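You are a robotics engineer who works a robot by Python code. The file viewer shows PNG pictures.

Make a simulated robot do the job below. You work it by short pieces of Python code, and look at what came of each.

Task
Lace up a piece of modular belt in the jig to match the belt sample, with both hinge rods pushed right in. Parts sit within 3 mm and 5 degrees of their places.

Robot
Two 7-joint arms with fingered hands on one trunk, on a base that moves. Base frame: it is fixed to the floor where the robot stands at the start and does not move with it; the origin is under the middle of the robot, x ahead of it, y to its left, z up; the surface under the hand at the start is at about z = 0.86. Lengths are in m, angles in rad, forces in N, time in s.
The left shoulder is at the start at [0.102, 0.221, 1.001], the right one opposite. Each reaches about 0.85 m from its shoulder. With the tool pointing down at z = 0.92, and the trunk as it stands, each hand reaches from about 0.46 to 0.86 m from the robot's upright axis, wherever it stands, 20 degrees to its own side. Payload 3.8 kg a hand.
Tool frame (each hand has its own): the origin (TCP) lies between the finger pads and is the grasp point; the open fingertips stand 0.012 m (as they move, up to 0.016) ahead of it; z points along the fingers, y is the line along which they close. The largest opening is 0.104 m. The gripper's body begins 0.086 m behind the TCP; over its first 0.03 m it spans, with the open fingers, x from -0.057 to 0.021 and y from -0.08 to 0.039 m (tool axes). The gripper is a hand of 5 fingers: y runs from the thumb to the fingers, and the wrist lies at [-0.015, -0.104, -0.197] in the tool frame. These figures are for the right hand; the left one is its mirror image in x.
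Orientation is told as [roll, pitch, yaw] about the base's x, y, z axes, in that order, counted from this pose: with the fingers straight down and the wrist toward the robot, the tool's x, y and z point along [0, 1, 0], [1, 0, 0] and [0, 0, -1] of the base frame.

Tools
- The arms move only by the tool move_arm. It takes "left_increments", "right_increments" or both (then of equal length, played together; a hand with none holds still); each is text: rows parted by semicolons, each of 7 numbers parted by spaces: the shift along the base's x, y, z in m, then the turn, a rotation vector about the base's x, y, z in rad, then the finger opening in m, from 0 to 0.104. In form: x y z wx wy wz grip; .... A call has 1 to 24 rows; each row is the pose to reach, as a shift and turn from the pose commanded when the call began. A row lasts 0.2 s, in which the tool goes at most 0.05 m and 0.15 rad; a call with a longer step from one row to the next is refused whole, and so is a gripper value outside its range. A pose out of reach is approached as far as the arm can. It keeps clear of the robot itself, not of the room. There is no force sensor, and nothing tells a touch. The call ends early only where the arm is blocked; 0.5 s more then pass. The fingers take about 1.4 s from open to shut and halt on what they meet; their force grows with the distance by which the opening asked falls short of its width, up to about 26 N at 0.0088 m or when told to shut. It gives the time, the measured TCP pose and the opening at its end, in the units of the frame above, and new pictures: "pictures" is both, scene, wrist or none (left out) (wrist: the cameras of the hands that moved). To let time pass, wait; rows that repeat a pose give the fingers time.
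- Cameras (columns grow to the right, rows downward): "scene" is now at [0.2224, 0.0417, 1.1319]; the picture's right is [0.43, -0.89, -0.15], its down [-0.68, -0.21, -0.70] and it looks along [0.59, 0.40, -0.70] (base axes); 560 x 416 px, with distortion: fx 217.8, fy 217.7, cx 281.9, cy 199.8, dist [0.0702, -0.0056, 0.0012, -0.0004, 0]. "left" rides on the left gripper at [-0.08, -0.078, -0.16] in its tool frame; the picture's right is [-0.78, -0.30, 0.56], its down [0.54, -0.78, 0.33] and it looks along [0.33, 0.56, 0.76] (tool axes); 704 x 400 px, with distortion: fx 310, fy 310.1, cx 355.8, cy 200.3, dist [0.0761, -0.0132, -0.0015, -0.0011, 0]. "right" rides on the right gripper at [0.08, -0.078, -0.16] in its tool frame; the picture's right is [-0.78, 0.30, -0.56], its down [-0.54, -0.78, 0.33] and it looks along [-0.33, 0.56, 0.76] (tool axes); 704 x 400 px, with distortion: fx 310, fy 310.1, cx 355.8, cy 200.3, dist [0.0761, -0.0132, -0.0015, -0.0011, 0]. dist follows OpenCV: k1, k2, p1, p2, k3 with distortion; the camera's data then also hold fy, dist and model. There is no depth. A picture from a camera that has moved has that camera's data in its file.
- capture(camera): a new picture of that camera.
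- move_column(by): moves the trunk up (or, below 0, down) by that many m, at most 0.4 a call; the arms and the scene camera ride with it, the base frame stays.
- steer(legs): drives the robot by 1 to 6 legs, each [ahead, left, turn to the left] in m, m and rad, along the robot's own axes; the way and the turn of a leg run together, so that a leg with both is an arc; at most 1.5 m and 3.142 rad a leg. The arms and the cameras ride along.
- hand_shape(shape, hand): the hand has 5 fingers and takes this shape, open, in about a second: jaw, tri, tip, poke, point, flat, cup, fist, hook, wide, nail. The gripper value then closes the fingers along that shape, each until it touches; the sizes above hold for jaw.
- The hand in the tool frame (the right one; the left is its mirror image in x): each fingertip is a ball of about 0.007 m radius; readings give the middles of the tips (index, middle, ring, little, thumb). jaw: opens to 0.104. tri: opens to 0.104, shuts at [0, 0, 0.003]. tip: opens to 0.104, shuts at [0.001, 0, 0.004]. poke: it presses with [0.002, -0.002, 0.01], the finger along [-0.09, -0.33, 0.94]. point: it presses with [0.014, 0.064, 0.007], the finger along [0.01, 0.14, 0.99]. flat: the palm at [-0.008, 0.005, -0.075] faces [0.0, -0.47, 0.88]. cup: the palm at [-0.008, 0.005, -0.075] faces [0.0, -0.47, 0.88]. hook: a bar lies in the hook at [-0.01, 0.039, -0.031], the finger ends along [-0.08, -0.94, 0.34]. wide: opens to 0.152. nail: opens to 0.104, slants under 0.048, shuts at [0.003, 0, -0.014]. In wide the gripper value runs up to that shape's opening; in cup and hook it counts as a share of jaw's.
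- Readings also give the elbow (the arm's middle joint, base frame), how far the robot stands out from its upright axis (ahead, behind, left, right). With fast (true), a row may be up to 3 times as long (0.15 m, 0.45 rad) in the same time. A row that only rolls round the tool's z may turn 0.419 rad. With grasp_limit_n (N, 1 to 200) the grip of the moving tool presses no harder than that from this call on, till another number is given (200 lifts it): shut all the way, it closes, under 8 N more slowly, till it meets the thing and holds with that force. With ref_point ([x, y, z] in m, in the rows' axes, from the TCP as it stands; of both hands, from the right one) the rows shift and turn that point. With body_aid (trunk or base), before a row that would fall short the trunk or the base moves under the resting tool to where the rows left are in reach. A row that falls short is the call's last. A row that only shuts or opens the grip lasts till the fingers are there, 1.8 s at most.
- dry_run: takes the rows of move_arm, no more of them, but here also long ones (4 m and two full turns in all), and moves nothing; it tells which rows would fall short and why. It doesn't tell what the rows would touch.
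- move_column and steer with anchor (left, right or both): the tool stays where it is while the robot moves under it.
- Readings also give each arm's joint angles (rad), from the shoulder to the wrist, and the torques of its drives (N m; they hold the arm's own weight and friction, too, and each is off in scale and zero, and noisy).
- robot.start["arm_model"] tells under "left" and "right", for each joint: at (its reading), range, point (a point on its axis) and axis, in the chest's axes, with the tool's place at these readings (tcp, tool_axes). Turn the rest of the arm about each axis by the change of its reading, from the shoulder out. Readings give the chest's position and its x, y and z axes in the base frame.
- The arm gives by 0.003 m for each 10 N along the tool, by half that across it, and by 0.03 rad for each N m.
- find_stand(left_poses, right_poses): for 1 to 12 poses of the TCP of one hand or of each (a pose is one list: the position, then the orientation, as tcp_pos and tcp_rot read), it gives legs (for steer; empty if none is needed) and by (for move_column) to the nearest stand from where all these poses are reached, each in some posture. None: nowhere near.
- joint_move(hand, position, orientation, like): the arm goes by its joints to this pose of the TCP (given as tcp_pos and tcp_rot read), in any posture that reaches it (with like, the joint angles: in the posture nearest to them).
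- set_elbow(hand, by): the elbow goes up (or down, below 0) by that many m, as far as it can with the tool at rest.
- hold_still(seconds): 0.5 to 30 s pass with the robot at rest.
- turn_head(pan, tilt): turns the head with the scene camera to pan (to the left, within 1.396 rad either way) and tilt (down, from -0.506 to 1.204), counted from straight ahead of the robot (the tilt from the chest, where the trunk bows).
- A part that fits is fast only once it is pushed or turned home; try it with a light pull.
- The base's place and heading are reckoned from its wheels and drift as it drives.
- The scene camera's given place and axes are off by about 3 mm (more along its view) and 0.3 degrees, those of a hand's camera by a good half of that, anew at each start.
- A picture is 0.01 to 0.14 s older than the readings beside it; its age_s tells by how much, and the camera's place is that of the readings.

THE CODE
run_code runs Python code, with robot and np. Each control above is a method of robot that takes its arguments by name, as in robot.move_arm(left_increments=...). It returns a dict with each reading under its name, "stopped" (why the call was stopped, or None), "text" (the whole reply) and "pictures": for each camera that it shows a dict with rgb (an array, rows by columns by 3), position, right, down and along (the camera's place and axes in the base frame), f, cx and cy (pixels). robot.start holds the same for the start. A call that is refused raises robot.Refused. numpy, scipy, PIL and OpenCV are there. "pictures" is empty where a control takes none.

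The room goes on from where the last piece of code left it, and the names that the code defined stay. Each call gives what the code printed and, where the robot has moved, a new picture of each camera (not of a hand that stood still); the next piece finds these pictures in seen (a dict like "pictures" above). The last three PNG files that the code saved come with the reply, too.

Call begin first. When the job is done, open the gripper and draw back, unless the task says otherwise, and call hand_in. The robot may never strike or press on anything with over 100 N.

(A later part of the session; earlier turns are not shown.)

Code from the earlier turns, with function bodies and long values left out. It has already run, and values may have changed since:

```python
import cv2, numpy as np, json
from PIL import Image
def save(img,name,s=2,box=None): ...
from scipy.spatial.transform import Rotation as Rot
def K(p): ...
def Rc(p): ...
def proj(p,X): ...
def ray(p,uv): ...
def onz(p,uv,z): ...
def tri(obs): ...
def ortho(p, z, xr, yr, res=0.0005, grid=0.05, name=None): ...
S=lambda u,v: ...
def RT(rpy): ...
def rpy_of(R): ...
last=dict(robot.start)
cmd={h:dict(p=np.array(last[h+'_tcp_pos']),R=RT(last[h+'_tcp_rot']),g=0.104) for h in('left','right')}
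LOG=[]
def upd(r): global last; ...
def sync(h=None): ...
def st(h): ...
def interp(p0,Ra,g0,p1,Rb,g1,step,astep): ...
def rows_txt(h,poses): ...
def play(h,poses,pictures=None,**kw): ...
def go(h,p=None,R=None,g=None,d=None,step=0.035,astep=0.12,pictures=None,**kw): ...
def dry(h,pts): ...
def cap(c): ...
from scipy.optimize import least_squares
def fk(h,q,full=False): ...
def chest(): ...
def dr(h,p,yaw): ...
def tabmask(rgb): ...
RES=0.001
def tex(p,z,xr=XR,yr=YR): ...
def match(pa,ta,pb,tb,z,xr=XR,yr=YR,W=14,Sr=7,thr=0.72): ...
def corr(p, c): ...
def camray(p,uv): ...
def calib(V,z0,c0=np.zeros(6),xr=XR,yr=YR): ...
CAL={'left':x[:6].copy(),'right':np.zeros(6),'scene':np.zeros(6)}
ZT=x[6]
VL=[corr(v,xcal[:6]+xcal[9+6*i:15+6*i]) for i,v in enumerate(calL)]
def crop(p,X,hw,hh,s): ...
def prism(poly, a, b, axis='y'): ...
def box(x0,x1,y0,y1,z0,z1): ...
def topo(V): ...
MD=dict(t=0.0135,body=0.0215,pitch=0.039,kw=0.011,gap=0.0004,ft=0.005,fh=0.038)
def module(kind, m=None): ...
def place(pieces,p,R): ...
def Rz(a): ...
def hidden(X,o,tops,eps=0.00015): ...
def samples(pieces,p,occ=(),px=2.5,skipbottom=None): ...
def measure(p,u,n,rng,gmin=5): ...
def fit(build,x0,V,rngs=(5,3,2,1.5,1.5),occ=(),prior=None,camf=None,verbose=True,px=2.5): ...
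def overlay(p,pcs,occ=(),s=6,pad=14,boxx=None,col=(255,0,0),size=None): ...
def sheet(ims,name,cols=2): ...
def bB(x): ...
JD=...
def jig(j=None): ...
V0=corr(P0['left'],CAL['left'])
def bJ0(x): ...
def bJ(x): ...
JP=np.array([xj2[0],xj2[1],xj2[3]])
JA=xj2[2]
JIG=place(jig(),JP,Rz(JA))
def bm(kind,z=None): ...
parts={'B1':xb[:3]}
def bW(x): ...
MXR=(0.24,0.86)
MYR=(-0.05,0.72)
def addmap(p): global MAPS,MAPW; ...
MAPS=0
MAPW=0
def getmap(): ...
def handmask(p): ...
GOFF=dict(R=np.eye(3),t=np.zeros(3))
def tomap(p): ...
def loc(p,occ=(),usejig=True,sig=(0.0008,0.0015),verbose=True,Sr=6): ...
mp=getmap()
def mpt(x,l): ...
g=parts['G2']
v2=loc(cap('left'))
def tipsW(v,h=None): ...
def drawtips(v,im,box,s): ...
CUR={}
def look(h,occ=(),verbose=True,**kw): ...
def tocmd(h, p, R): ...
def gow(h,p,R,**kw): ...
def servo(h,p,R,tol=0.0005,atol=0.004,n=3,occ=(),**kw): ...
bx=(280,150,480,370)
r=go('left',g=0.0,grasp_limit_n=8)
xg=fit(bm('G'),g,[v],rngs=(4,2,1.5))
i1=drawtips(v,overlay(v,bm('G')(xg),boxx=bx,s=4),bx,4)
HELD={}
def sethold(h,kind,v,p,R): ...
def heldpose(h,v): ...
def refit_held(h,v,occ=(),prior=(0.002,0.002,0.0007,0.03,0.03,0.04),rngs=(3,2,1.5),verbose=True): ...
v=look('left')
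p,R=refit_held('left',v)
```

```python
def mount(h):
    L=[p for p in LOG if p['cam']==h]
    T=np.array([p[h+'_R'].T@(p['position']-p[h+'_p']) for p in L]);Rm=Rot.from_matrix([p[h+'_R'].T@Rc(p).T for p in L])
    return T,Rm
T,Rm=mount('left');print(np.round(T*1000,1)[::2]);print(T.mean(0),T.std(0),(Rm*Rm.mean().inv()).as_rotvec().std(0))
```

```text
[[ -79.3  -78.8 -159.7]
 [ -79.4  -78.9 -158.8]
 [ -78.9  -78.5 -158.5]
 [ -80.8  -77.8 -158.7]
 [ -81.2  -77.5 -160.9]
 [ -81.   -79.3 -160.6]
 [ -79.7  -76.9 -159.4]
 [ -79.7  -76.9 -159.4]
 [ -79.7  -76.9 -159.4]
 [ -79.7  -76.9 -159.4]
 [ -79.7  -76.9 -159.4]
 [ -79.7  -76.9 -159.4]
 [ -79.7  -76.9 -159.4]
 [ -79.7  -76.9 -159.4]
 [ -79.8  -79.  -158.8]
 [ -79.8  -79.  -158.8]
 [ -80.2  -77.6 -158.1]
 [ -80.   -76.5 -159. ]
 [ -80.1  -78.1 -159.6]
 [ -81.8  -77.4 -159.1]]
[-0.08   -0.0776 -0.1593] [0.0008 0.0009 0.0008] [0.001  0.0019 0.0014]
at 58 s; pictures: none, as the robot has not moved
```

```python
MOUNT={}
def setmount(h):
    T,Rm=mount(h);_,i=np.unique(np.round(T,5),axis=0,return_index=True)
    nom=np.array([-0.08 if h=='left' else 0.08,-0.078,-0.16])
    MOUNT[h]=(np.clip(T[i].mean(0),nom-0.0004,nom+0.0004),Rm[i].mean().as_matrix());print(len(i),T[i].mean(0),MOUNT[h])
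setmount('left')
def handof(o):
    h=o['cam'];t,M=MOUNT[h];c=CAL[h]
    Mc=M@Rot.from_rotvec(c[3:]).as_matrix();tc=t+M@c[:3]
    o['hR']=Rc(o).T@Mc.T;o['hp']=o['position']-o['hR']@tc
_loc=loc
def loc(p,occ=(),verbose=True,**kw):
    o=_loc(p,occ,verbose=False,**kw);h=p['cam'];q=tomap(p)
    s='loc %s id %d shift mm %s'%(h,p['id'],np.round((o['position']-q['position'])*1000,1))
    if h in MOUNT:
        handof(o);s+=' hand %s %s vs cmd %s'%(np.round(o['hp']*1000,1),np.round(rpy_of(o['hR']),4),np.round((o['hp']-(GOFF['R']@cmd[h]['p']+GOFF['t']))*1000,1))
    if verbose: print(s)
    return o
for i in range(31,40): o=loc(LOG[i])
v38=loc(LOG[38]);sethold('left','G',v38,mpt(xg,[0,0,ZT]),Rz(xg[2]));print(HELD)
v=look('left');p,R=refit_held('left',v)
def J(l): return JP+Rz(JA)@np.array(l,float)
def Jinv(X): return (np.array(X)-JP)@Rz(JA)
def handfor(h,p,R):
    Rh=R@HELD[h]['R'].T;return np.array(p)-Rh@HELD[h]['p'],Rh
HELD['left']['R']=v38['hR'].T@Rz(xg[2])
go('left',d=[0,0,0.07])
pt,Rt=handfor('left',J([0.018,0.070,0.025]),Rz(JA))
print(dry('left',[(pt+[0,0,0.03],Rt),(pt-[0,0,0.025],Rt)])[:200])
gow('left',pt+[0,0,0.025],Rt);gow('left',pt,Rt);v=look('left')
p,R=refit_held('left',v);print(Jinv(p)*1000,Rot.from_matrix(Rz(-JA)@R).as_euler('xyz'))
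Image.fromarray(overlay(v,JIG+place(module('G'),p,R),boxx=(200,60,704,400),s=3)).save('a.png')
```

```text
22 [-0.0803 -0.0779 -0.1592] (array([-0.0803, -0.0779, -0.1596]), array([[-0.7762,  0.5347,  0.3342],
       [-0.2958, -0.7768,  0.556 ],
       [ 0.5568,  0.3327,  0.7611]]))
loc left id 31 shift mm [ 0.7 -0.8  0.1] hand [602.9 187.9 909.5] [-0.0041 -0.0004 -0.2752] vs cmd [ 0.6 -3.7 17.8]
loc left id 32 shift mm [-0.5 -0.2  0.9] hand [601.9 190.7 890.5] [ 0.008  -0.0024 -0.2745] vs cmd [-0.4 -0.9 -1.3]
loc left id 33 shift mm [-0.2  0.   0.3] hand [604.  188.9 889.6] [-0.0052 -0.0013 -0.2747] vs cmd [ 1.7 -2.7 -2.2]
loc left id 34 shift mm [-0.1  0.1  0.3] hand [603.7 189.5 889.8] [-0.0011  0.0019 -0.2794] vs cmd [ 1.3 -2.1 -2. ]
loc left id 35 shift mm [-0.  -0.2  0.1] hand [603.6 190.6 871.8] [-0.0013  0.0004 -0.2787] vs cmd [  1.3  -1.  -19.9]
loc left id 36 shift mm [ 0.7 -0.3 -0.5] hand [603.9 189.7 871.5] [ 0.0009 -0.0032 -0.2704] vs cmd [  1.5  -1.9 -20.3]
loc left id 37 shift mm [-0.5 -0.3 -0.7] hand [602.2 190.1 872.8] [ 0.0018 -0.0006 -0.2706] vs cmd [ -0.2  -1.5 -19. ]
loc left id 38 shift mm [1.2 0.9 0.3] hand [602.5 190.2 872.1] [-0.0008 -0.0001 -0.2704] vs cmd [  0.2  -1.4 -19.6]
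loc left id 39 shift mm [-1.4  0.3 -0.2] hand [603.  190.6 892.2] [ 0.0006  0.0001 -0.2703] vs cmd [ 0.7 -1.   0.4]
loc left id 38 shift mm [1.2 0.9 0.3] hand [602.5 190.2 872.1] [-0.0008 -0.0001 -0.2704] vs cmd [  0.2  -1.4 -19.6]
{'left': {'kind': 'G', 'p': array([0.0058, 0.0001, 0.0129]), 'R': array([[-0.0123,  0.9999, -0.0008],
       [ 0.9999,  0.0123,  0.0001],
       [ 0.0001, -0.0008, -1.    ]])}}
loc left id 40 shift mm [-1.4  0.3 -0.2] hand [603.  190.7 892.1] [ 0.0005  0.0001 -0.2704] vs cmd [ 0.7 -0.9  0.4]
fit n 122 med px 0.14 inl 0.92 x [ -0.39  -0.03  -0.05  22.91 -14.58   5.88] sd [ 0.26  0.25  0.52  8.   10.16  4.52]
every row is in reach
left fingertips at the last pose, as now bent (base frame): [[0.427, 0.443, 0.908], [0.425, 0.461, 0.908], [0.389, 0.474, 0.978], [0.387, 0.486, 0.983], [0.363, 0.447, 0.909]]
loc left id 41 shift mm [-0.5  0.5 -0.9] hand [393.3 450.9 935.3] [-0.0005  0.0074  0.0688] vs cmd [-1.5 -0.5 -0.3]
fit n 110 med px 0.11 inl 0.93 x [ -0.11  -0.02   0.13  10.93 -16.27  -0.69] sd [0.26 0.22 0.5  6.96 9.13 4.11]
[15.839  70.6775 24.4164] [ 0.0111 -0.0088 -0.008 ]
at 62 s; pictures: scene, left, a.png
```

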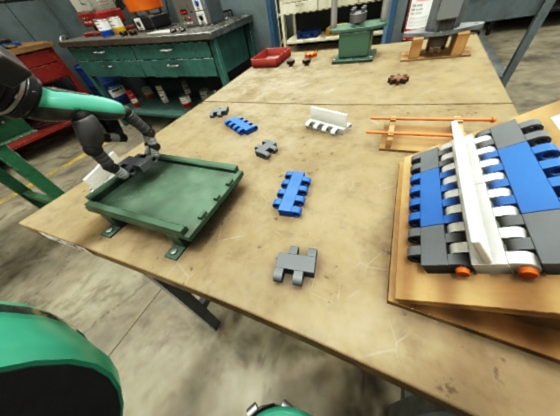

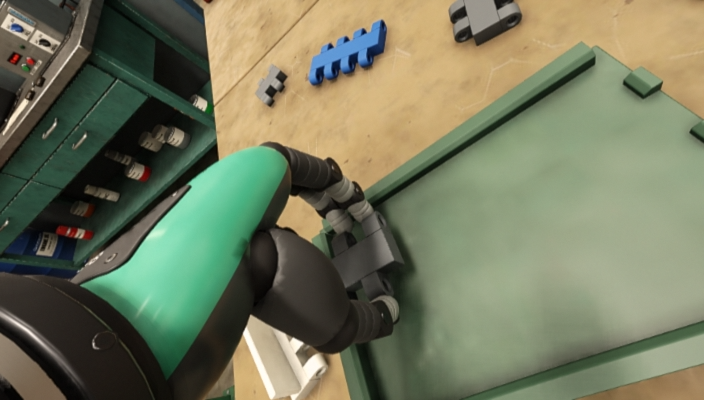

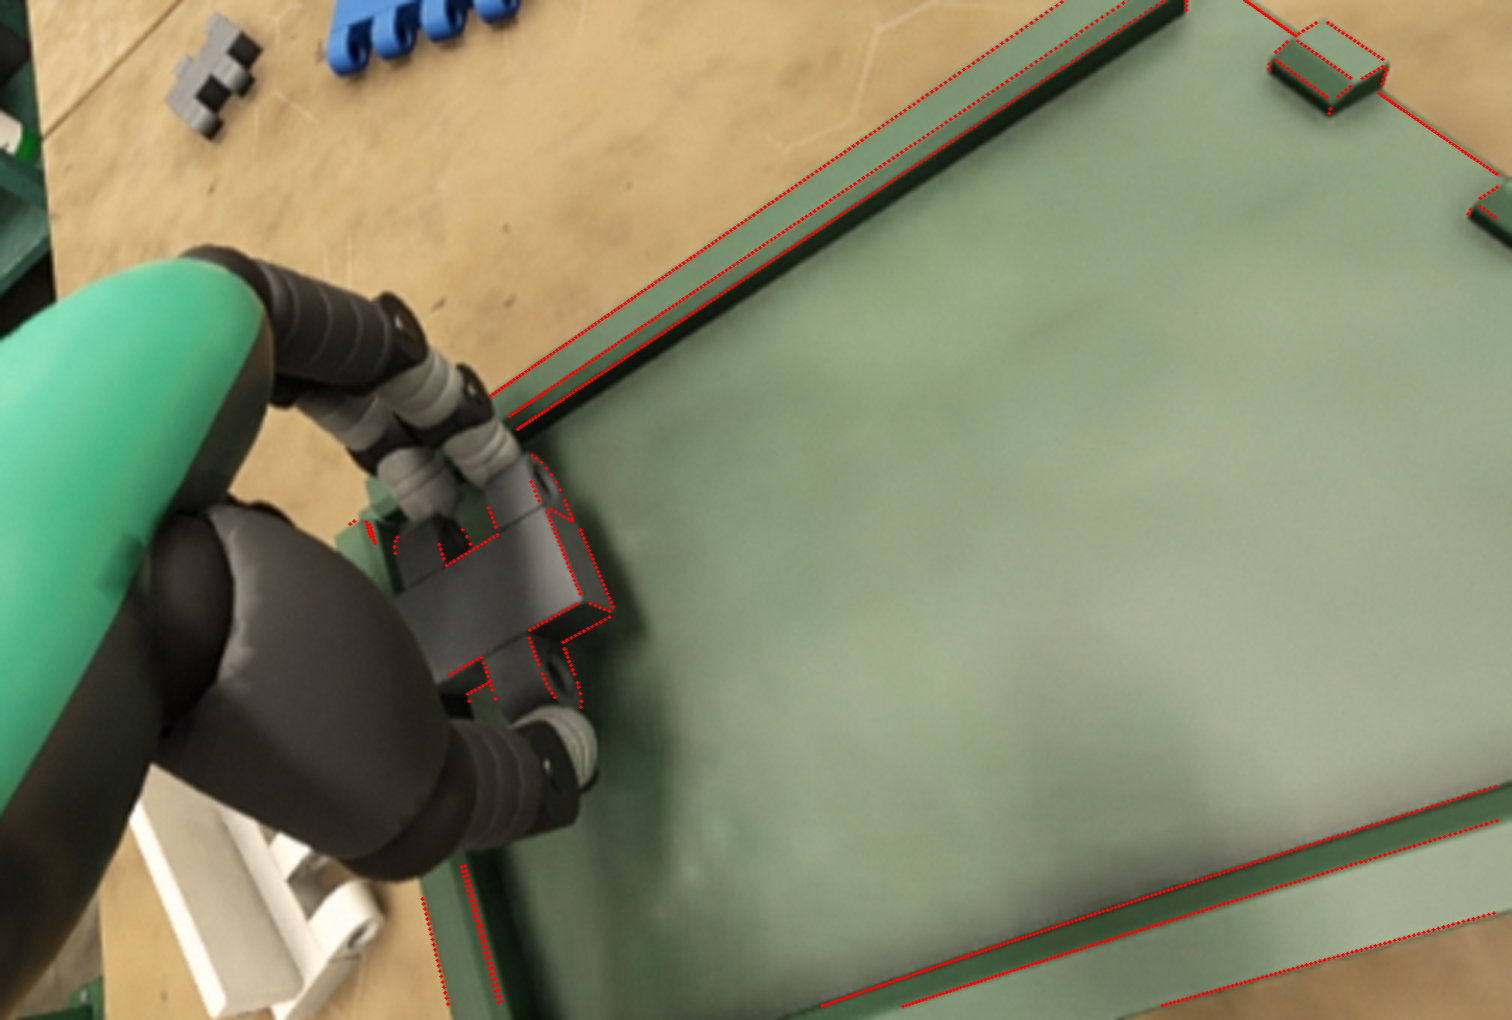

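```python
PL={}   # placed modules: name -> x,y,yaw in the jig frame
def jm(kind): return lambda x: place(module(kind),J([x[0],x[1],0]),Rz(JA+x[2]))
def placed(skip=None): return [v for k,x in PL.items() if k!=skip for v in jm(k[0])(x)]
def occs(h=None,v=None,skip=None):
    o=placed(skip)
    if h and HELD.get(h) and v is not None: o=o+place(module(HELD[h]['kind']),*heldpose(h,v))
    return o
def showheld(h,v):
    p,R=heldpose(h,v);e=Rot.from_matrix(Rz(-JA)@R).as_euler('xyz');print(' held at',np.round(Jinv(p)*1000,1),'rot',np.round(e,3));return Jinv(p),e
def carry(h,l,yaw=0,n=2,tol=0.0005,**kw):
    for i in range(n):
        pt,Rt=handfor(h,J(l),Rz(JA+yaw));r=gow(h,pt,Rt,**kw);v=look(h,placed(),verbose=False)
        q,e=showheld(h,v)
        if r.get('stopped') or (abs(q-np.array(l)).max()<tol and abs(e[2]-yaw)<0.008): break
    return v
def level(h):
    # keep the measured yaw, take half of the (noisy) measured tilt
    pass
HELD['left']['R']=Rot.from_matrix([HELD['left']['R'],v38['hR'].T@Rz(xg[2])]).mean().as_matrix()
carry('left',[0.015,0.073,0.006],n=1,step=0.01)
v=carry('left',[0.015,0.073,0.0],n=1,step=0.004)
q,e=showheld('left',v)
go('left',g=0.058);go('left',d=[0,0,0.03],step=0.015)
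HELD['left']=None;v=look('left')
PL['G2']=fit(jm('G'),[q[0],q[1],e[2]],[v],rngs=(4,2,1.5),occ=JIG)
Image.fromarray(overlay(v,JIG+placed(),boxx=(280,100,560,400),s=4)).save('a.png')
```

```text
held at [16.3 72.6  6.2] rot [-0.002 -0.006  0.003]
 held at [15.1 72.4  1.2] rot [-0.002 -0.006  0.002]
 held at [15.1 72.4  1.2] rot [-0.002 -0.006  0.002]
loc left id 44 shift mm [-1.2  0.   0.5] hand [392.9 452.6 941.1] [-0.0081  0.004   0.0784] vs cmd [ 0.3 -1.4  0.1]
fit n 136 med px 0.28 inl 0.86 x [15.52 72.76 -5.41] sd [0.11 0.07 4.68]
at 65 s; pictures: scene, left, a.png
```

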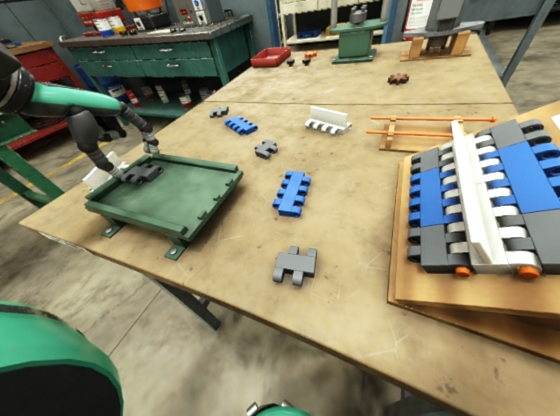

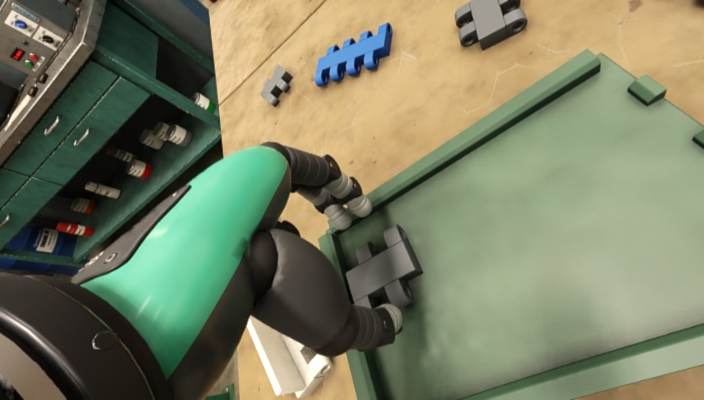

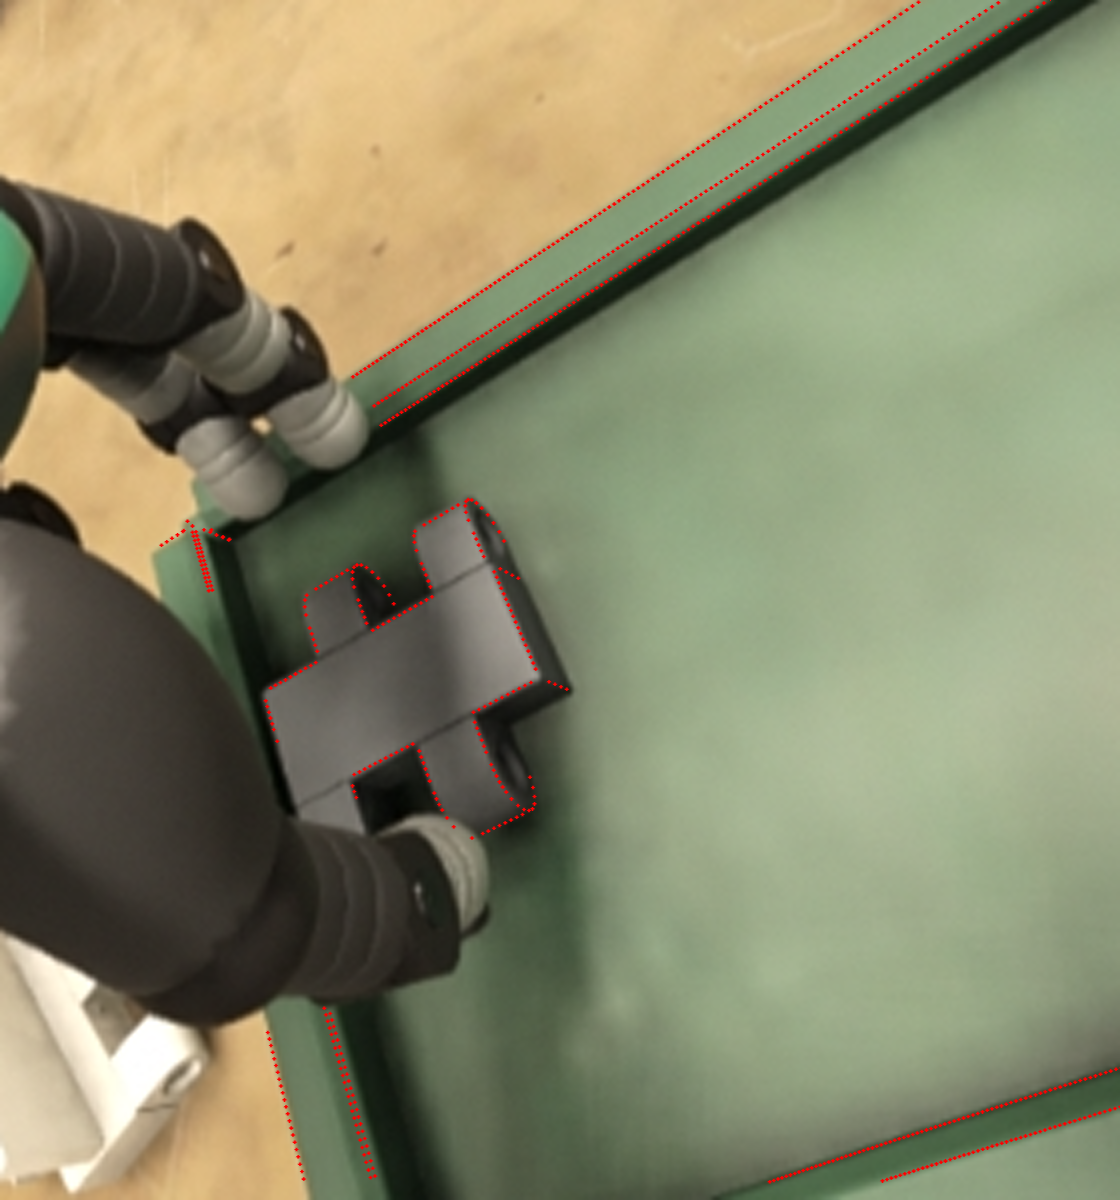

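```python
JVn=[loc(LOG[i],placed(),verbose=False) for i in(41,42,44)]
def bE(x):
    j=dict(JD);j.update(eh=x[0],ew=x[2]);w=box(-j['hx'],j['hx'],x[1],x[1]+x[2],0,x[0]);return place([w],JP,Rz(JA))
xe=fit(bE,[0.017,0.1015,0.012],JVn+[V0,VL[0],VL[11],VL[1]],rngs=(4,3,2,1.5),occ=placed()+JIG[:3])
JIG[3]=bE(xe)[0]
sheet([overlay(vv,[JIG[3]],occ=placed()+JIG[:3],size=(500,700)) for vv in(JVn[2],V0,VL[0])],'b.png',3)
go('left',g=0.0,grasp_limit_n=8);print(np.array(last['left_fingertips'])*1000)
v=look('left',placed())
x=PL['G2']
v=servo('left',J([x[0],x[1],0.031]),[0,0,JA],n=2,occ=placed())
print(np.round(Jinv(tipsW(v))*1000,1))
v=servo('left',J([x[0],x[1],0.0245]),[0,0,JA],n=1,occ=placed(),step=0.003)
print(np.round(Jinv(tipsW(v))*1000,1));print(np.array(last['left_fingertips'])*1000)
Image.fromarray(overlay(v,JIG+placed(),boxx=(280,100,560,400),s=4)).save('a.png')
```

```text
fit n 393 med px 0.56 inl 0.54 x [ 11.64 102.59  13.66] sd [0.22 0.11 0.17]
[[ -8.8   2.5   4.7]
 [  7.4   3.7   4.4]
 [ 24.9  -6.6 -56. ]
 [ 35.8  -8.  -61.6]
 [  0.7  -6.2   2.8]]
loc left id 45 shift mm [-1.2 -0.   0.3] hand [392.9 452.5 940.8] [-0.0082  0.0028  0.0786] vs cmd [ 0.3 -1.5 -0.2]
 servo err mm [-0.3 -0.2 -0.1] rot [ 0.0002  0.006  -0.0031]
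 servo err mm [-0.6  0.7  0.9] rot [ 0.0039 -0.002  -0.0028]
[[ 17.5  64.7  27.1]
 [ 16.9  81.9  28.2]
 [ 11.3  97.8  96.5]
 [ 10.3 110.3 103.4]
 [ 10.1  73.8  29.5]]
 servo err mm [ 0.5 -0.6  3.3] rot [0.003  0.0005 0.0064]
[[ 17.7  63.3  24.9]
 [ 17.9  80.6  24.1]
 [ 12.3  96.5  92.5]
 [ 11.2 109.   99.3]
 [ 12.3  71.8  25.4]]
[[ -8.9   1.6   2.9]
 [  8.4   1.9   3.7]
 [ 24.6  -3.6 -64.6]
 [ 37.1  -4.6 -71.4]
 [ -0.3  -3.7   2.4]]
at 70 s; pictures: scene, left, b.png, a.png
```

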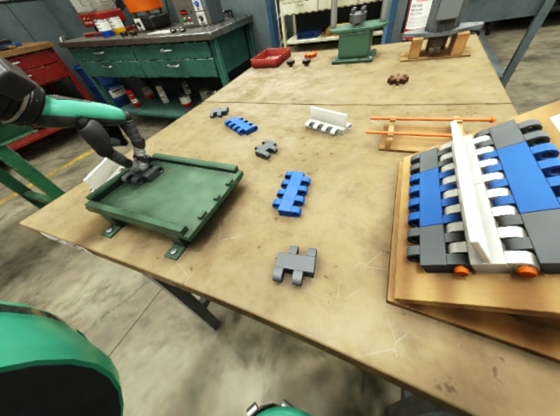

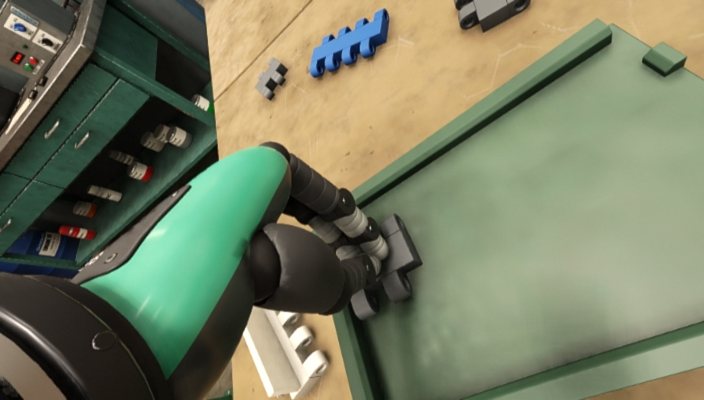

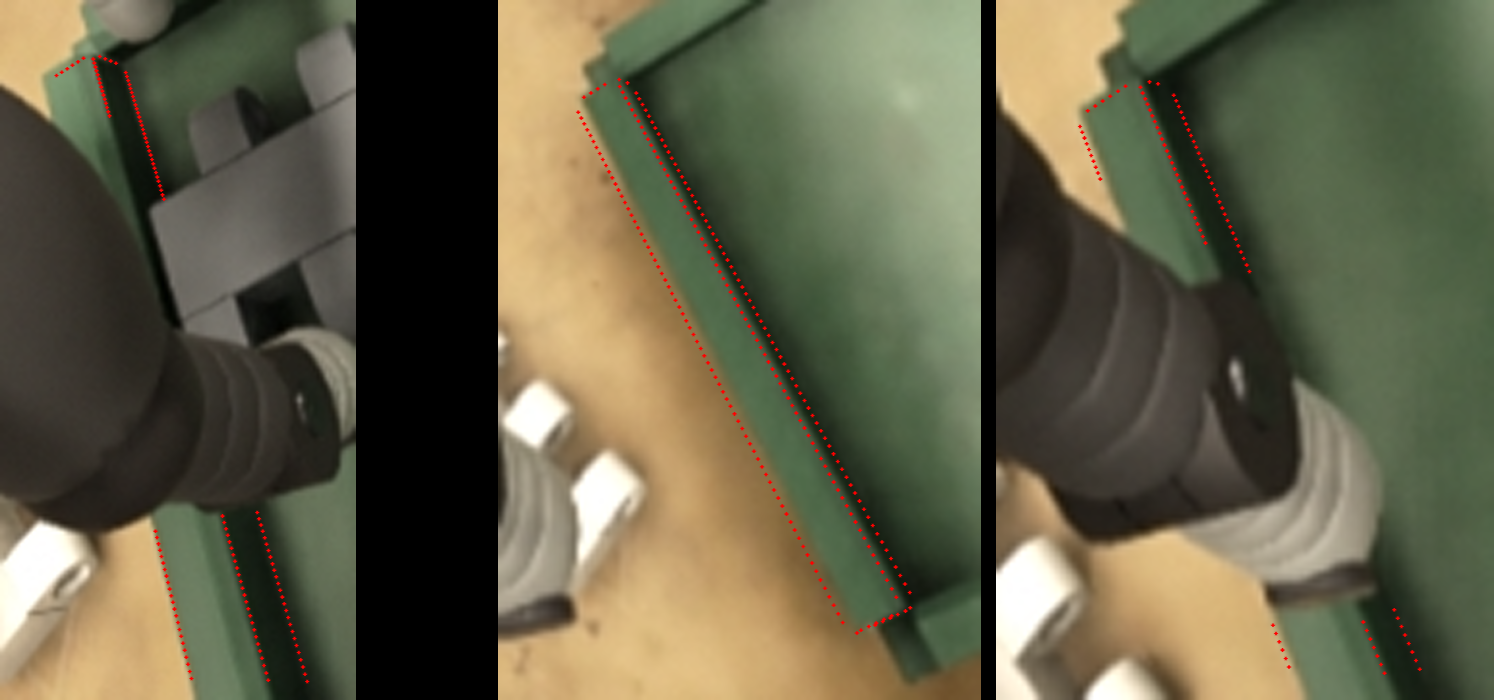

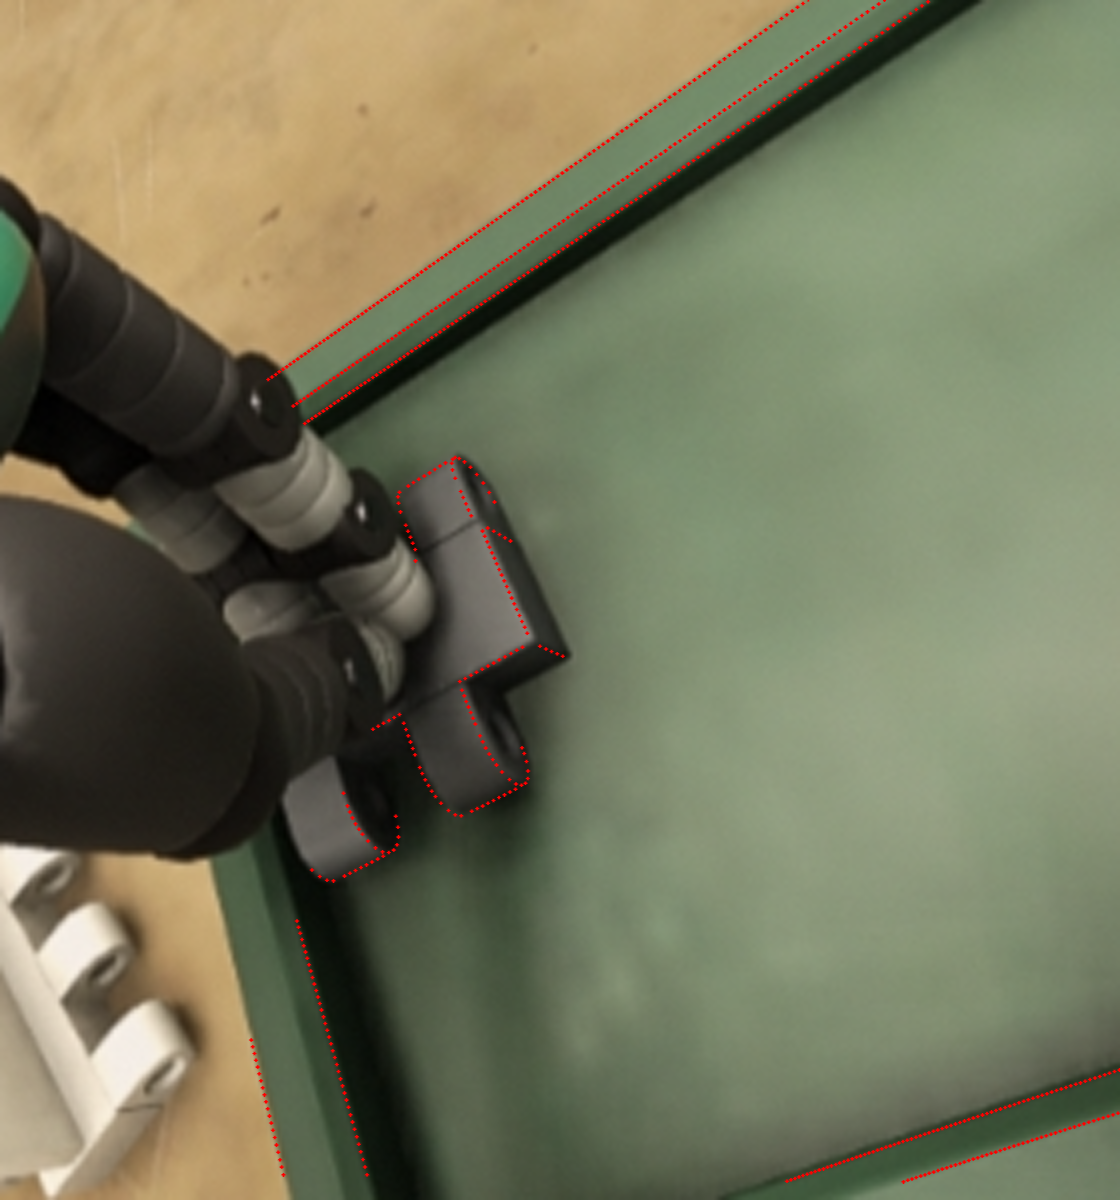

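```python
def dJ(l): return GOFF['R'].T@Rz(JA)@np.array(l,float)
go('left',d=dJ([0,0,0.0015]))
go('left',d=dJ([0.012,0.0,0]),step=0.004);v=look('left',placed())
PL['G2']=fit(jm('G'),PL['G2']+[0.011,0,0],[v],rngs=(5,3,2,1.5),occ=JIG)
print(np.round(Jinv(v['hp'])*1000,1))
Image.fromarray(overlay(v,JIG+placed(),boxx=(280,100,560,400),s=4)).save('a.png')
```

```text
loc left id 49 shift mm [-1.3  1.   1.2] hand [404.1 459.3 925.9] [0.0014 0.0042 0.0699] vs cmd [-0.5 -1.5  2.5]
fit n 73 med px 0.28 inl 0.81 x [ 25.68  72.23 -14.11] sd [0.16 0.08 6.77]
[27.5 72.3 27.8]
at 72 s; pictures: scene, left, a.png
```

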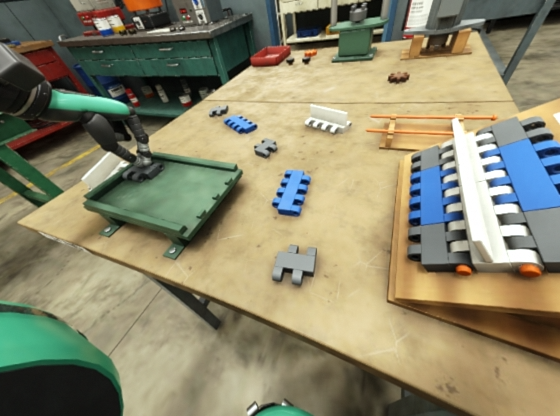

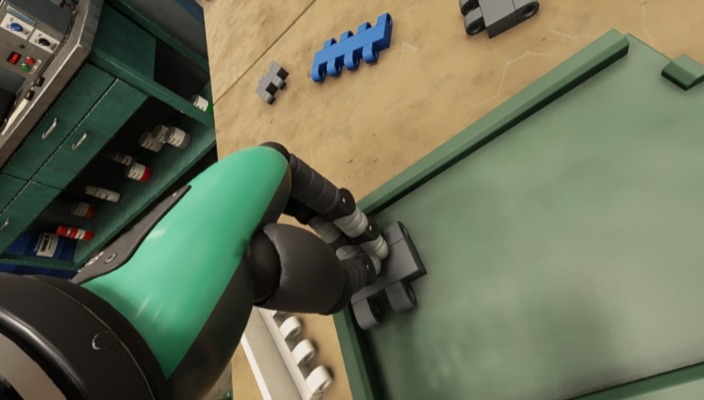

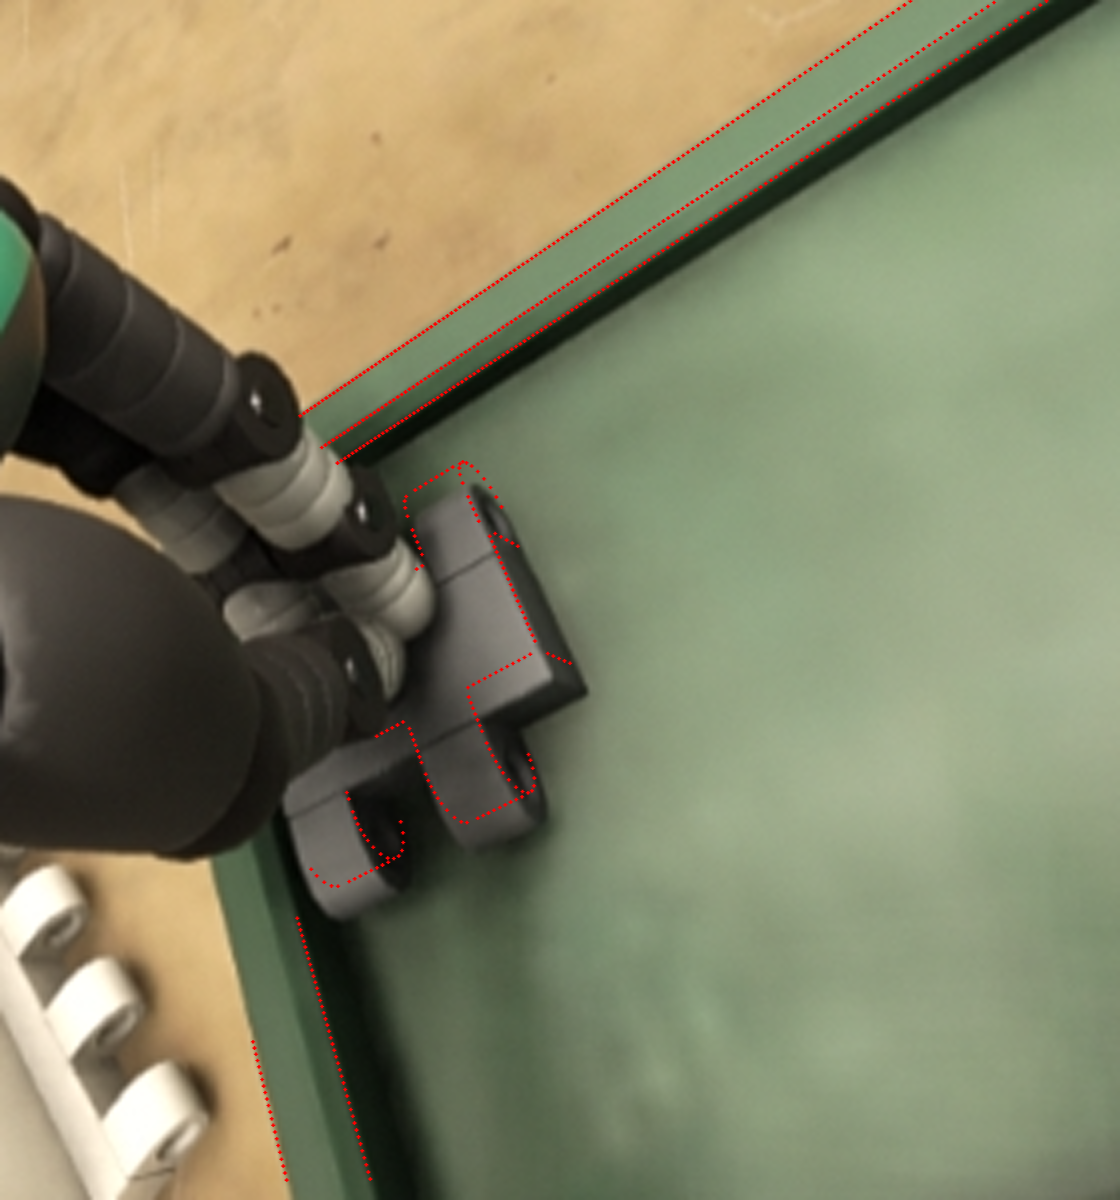

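```python
def track(name,v,x0=None,spread=(0.005,0.003),occ=None,verbose=True):
    V=v if isinstance(v,list) else [v]
    x0=PL[name] if x0 is None else np.array(x0,float);occ=(JIG+placed(name)) if occ is None else occ;best=None
    for dx in([0,-spread[0],spread[0]] if spread[0] else [0]):
        for dy in([0,-spread[1],spread[1]] if spread[1] else [0]):
            try: x=fit(jm(name[0]),x0+[dx,dy,0],V,rngs=(3,2,1.5),occ=occ,verbose=False,px=3.5,prior=(0.01,0.01,0.1))
            except Exception as e: continue
            if best is None or fit.inl*fit.n>best[0]: best=(fit.inl*fit.n,x)
    if verbose: print(name,end=' ')
    PL[name]=fit(jm(name[0]),best[1],V,rngs=(1.5,1.2),occ=occ,verbose=verbose,px=2,prior=(0.01,0.01,0.1));return PL[name]
def view(v,name='a.png',extra=(),boxx=(260,60,704,400),s=3.4):
    Image.fromarray(overlay(v,JIG+placed()+list(extra),boxx=boxx,s=s)).save(name)
def bE(x):
    return place([prism([(x[1],0),(x[1]+x[2],0),(x[1]+x[2],x[0]),(x[1]+x[3],x[0]),(x[1],x[0]-x[4])],-JD['hx'],JD['hx'],'x')],JP,Rz(JA))
go('left',d=[0,0,0.025]);go('left',g=0.104);v=look('left',placed())
x=track('G2',v,[0.021,0.0725,0])
xe=fit(bE,[0.0145,0.102,0.012,0.0033,0.0022],JVn+[V0,VL[0],VL[11],VL[1],v,loc(LOG[48],placed(),verbose=False)],rngs=(2,1.5,1.5),occ=placed()+JIG[:3],prior=[0.002]*5)
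JIG[3]=bE(xe)[0]
view(v)
for yy in(3.6,):
  for xx in(-0.075,-0.055):
    print(dry('left',[(J([xx,0.079,0.045]),[0,0,JA]),(J([xx,0.079,0.017]),[0,0,JA])])[:250])
```

```text
loc left id 50 shift mm [-1.3  0.2 -0.5] hand [404.2 459.2 947.7] [0.0012 0.0052 0.07  ] vs cmd [-0.4 -1.7 -0.7]
G2 fit n 200 med px 0.22 inl 0.89 x [ 21.26  72.21 -20.68] sd [0.08 0.05 3.13]
fit n 661 med px 0.27 inl 0.74 x [ 15.12 102.61  10.99   2.33   3.78] sd [0.27 0.09 0.21 0.19 0.32]
every row is in reach
left fingertips at the last pose, as now bent (base frame): [[0.359, 0.453, 0.913], [0.36, 0.47, 0.912], [0.293, 0.483, 0.971], [0.291, 0.494, 0.978], [0.242, 0.455, 0.914]]
every row is in reach
left fingertips at the last pose, as now bent (base frame): [[0.379, 0.454, 0.913], [0.379, 0.471, 0.912], [0.312, 0.484, 0.971], [0.311, 0.495, 0.978], [0.262, 0.456, 0.914]]
at 77 s; pictures: scene, left, a.png
```

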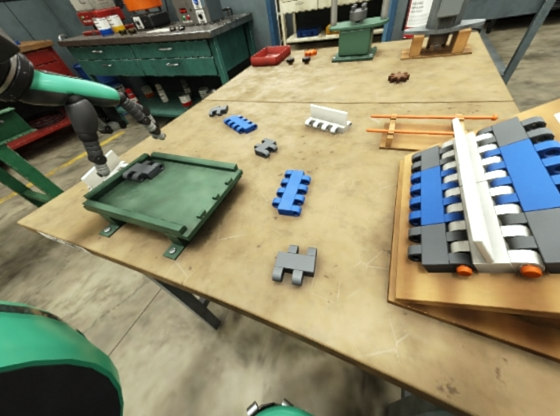

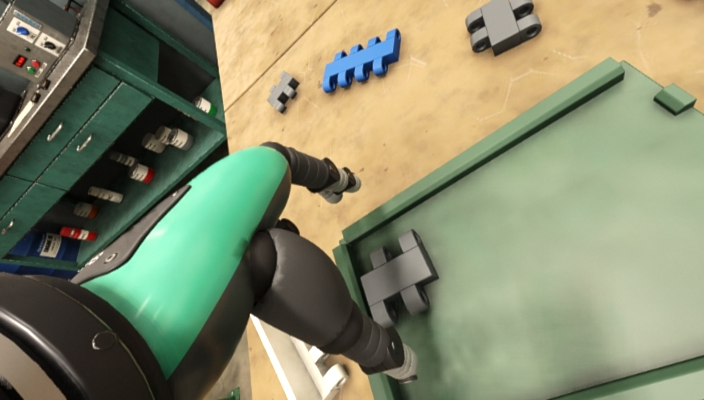

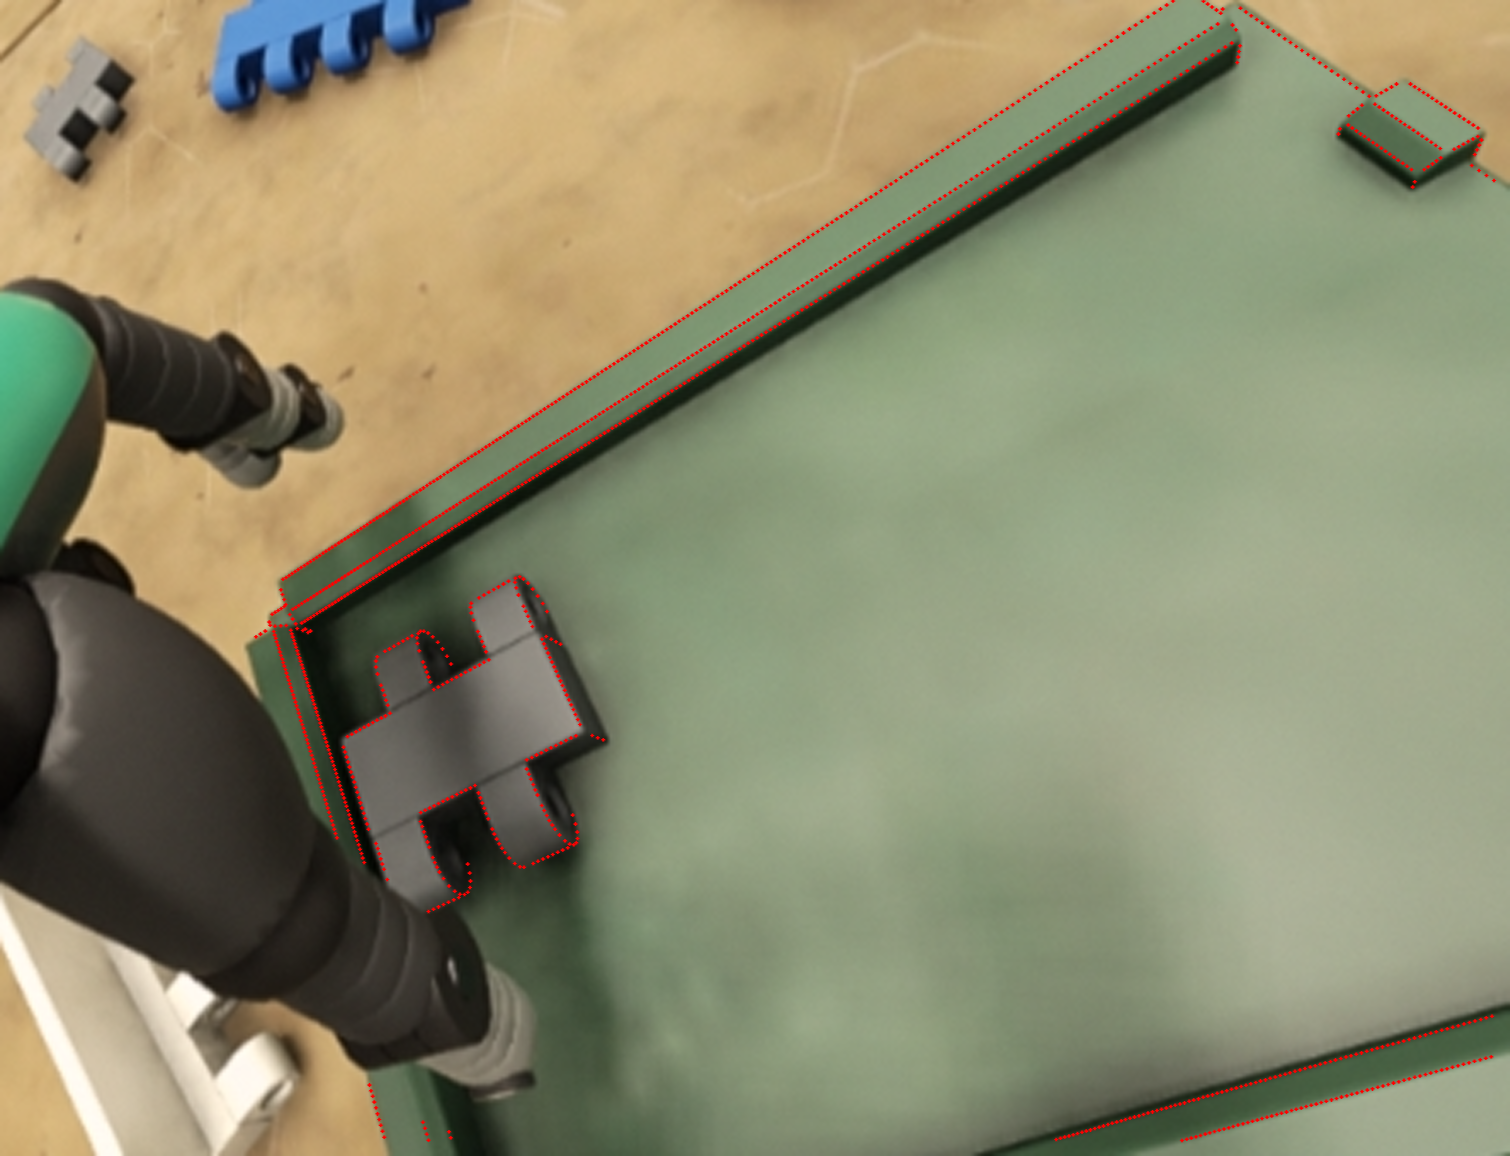

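```python
XE=0.0389
def pushx(h,name,dy,sgn=1,over=0.001,z=0.016,fy=0.0588):
    x=PL[name];yc=x[1]+dy
    x0=x[0]-0.0263-0.0075-0.005-fy;x1=XE-0.0263-0.0072-fy+over
    gow(h,J([x0,yc,0.04]),[0,0,JA]);look(h,placed(),verbose=False)
    v=servo(h,J([x0,yc,z]),[0,0,JA],n=2,tol=0.0008,atol=0.01,occ=placed(),step=0.012)
    gow(h,J([x1,yc,z]),[0,0,JA],step=0.004);v=look(h,placed(),verbose=False)
    print('hand',np.round(Jinv(v['hp'])*1000,1),'aim',round(x1*1000,1),'tips',np.round(Jinv(tipsW(v))[:2]*1000,1).tolist())
    go(h,d=dJ([-0.004,0,0]));go(h,d=[0,0,0.028])
    gow(h,J([0.01,x[1],0.05]),[0,0,JA]);v=look(h,placed(),verbose=False)
    track(name,v,[XE,x[1],0]);return v
v=pushx('left','G2',0.00625);view(v)
```

```text
servo err mm [-0.3 -0.3  0.3] rot [ 0.002  -0.     -0.0025]
hand [-52.8  77.4  15.1] aim -52.4 tips [[2.6, 67.3, 10.5], [5.2, 85.2, 11.4]]
G2 fit n 177 med px 0.21 inl 0.86 x [ 38.42  70.38 -58.26] sd [0.1  0.06 3.5 ]
at 93 s; pictures: scene, left, a.png
```

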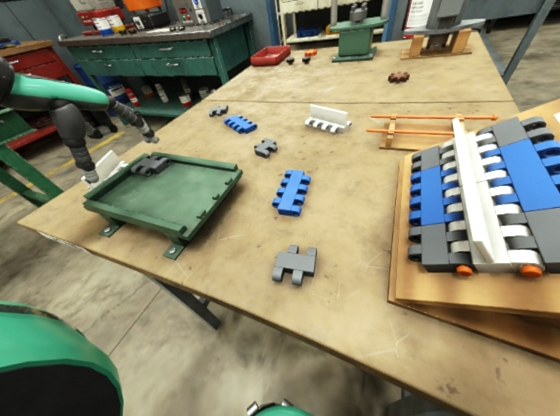

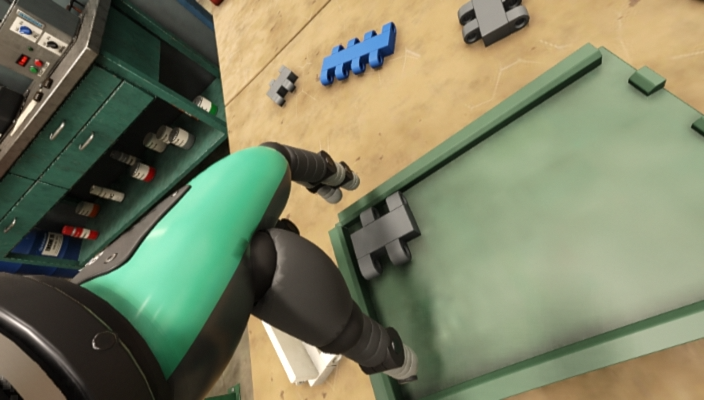

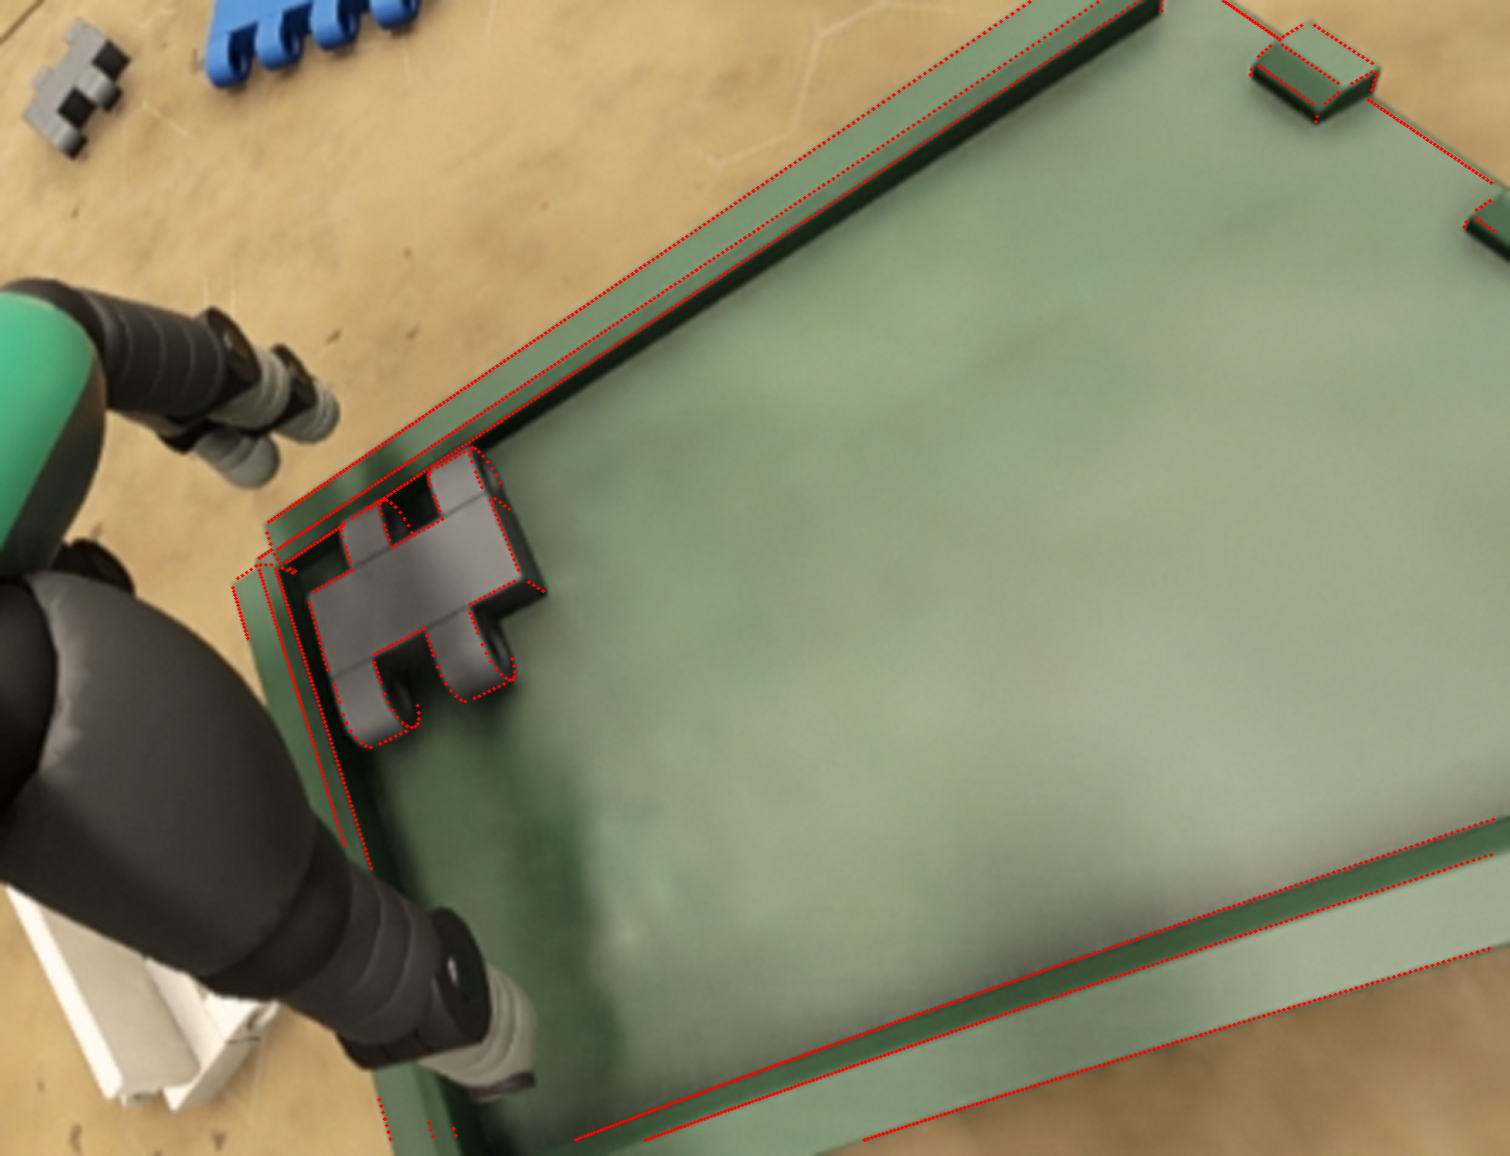

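```python
def shape(h,s):
    upd(robot.hand_shape(shape=s,hand=h));cmd[h]['g']=0.104
shape('left','poke');print(np.array(last['left_fingertips'])*1000,last['left_opening'])
v=look('left',placed())
v=servo('left',J([0.038,0.032,0.035]),[0,0,JA],n=1,occ=placed())
print(np.round(Jinv(tipsW(v))*1000,1))
Image.fromarray(drawtips(v,overlay(v,JIG+placed(),boxx=(200,100,560,400),s=4),(200,100,560,400),4)).save('a.png')
```

```text
[[ -1.8   3.3   3.8]
 [  9.3  -2.9 -47. ]
 [ 24.9  -7.3 -49.9]
 [ 38.4  -7.9 -55.6]
 [-11.4   0.8 -39.2]] 0.0
loc left id 55 shift mm [-0.6  0.7 -1.3] hand [386.1 458.3 949.2] [0.002  0.0025 0.0695] vs cmd [-1.2 -1.8  0.1]
 servo err mm [0.9 0.1 0.2] rot [-0.0042  0.0032  0.002 ]
[[40.6 30.6 32.8]
 [36.2 41.5 82.4]
 [30.8 58.6 90.4]
 [30.5 69.6 96. ]
 [36.3 25.8 76.3]]
at 97 s; pictures: scene, left, a.png
```

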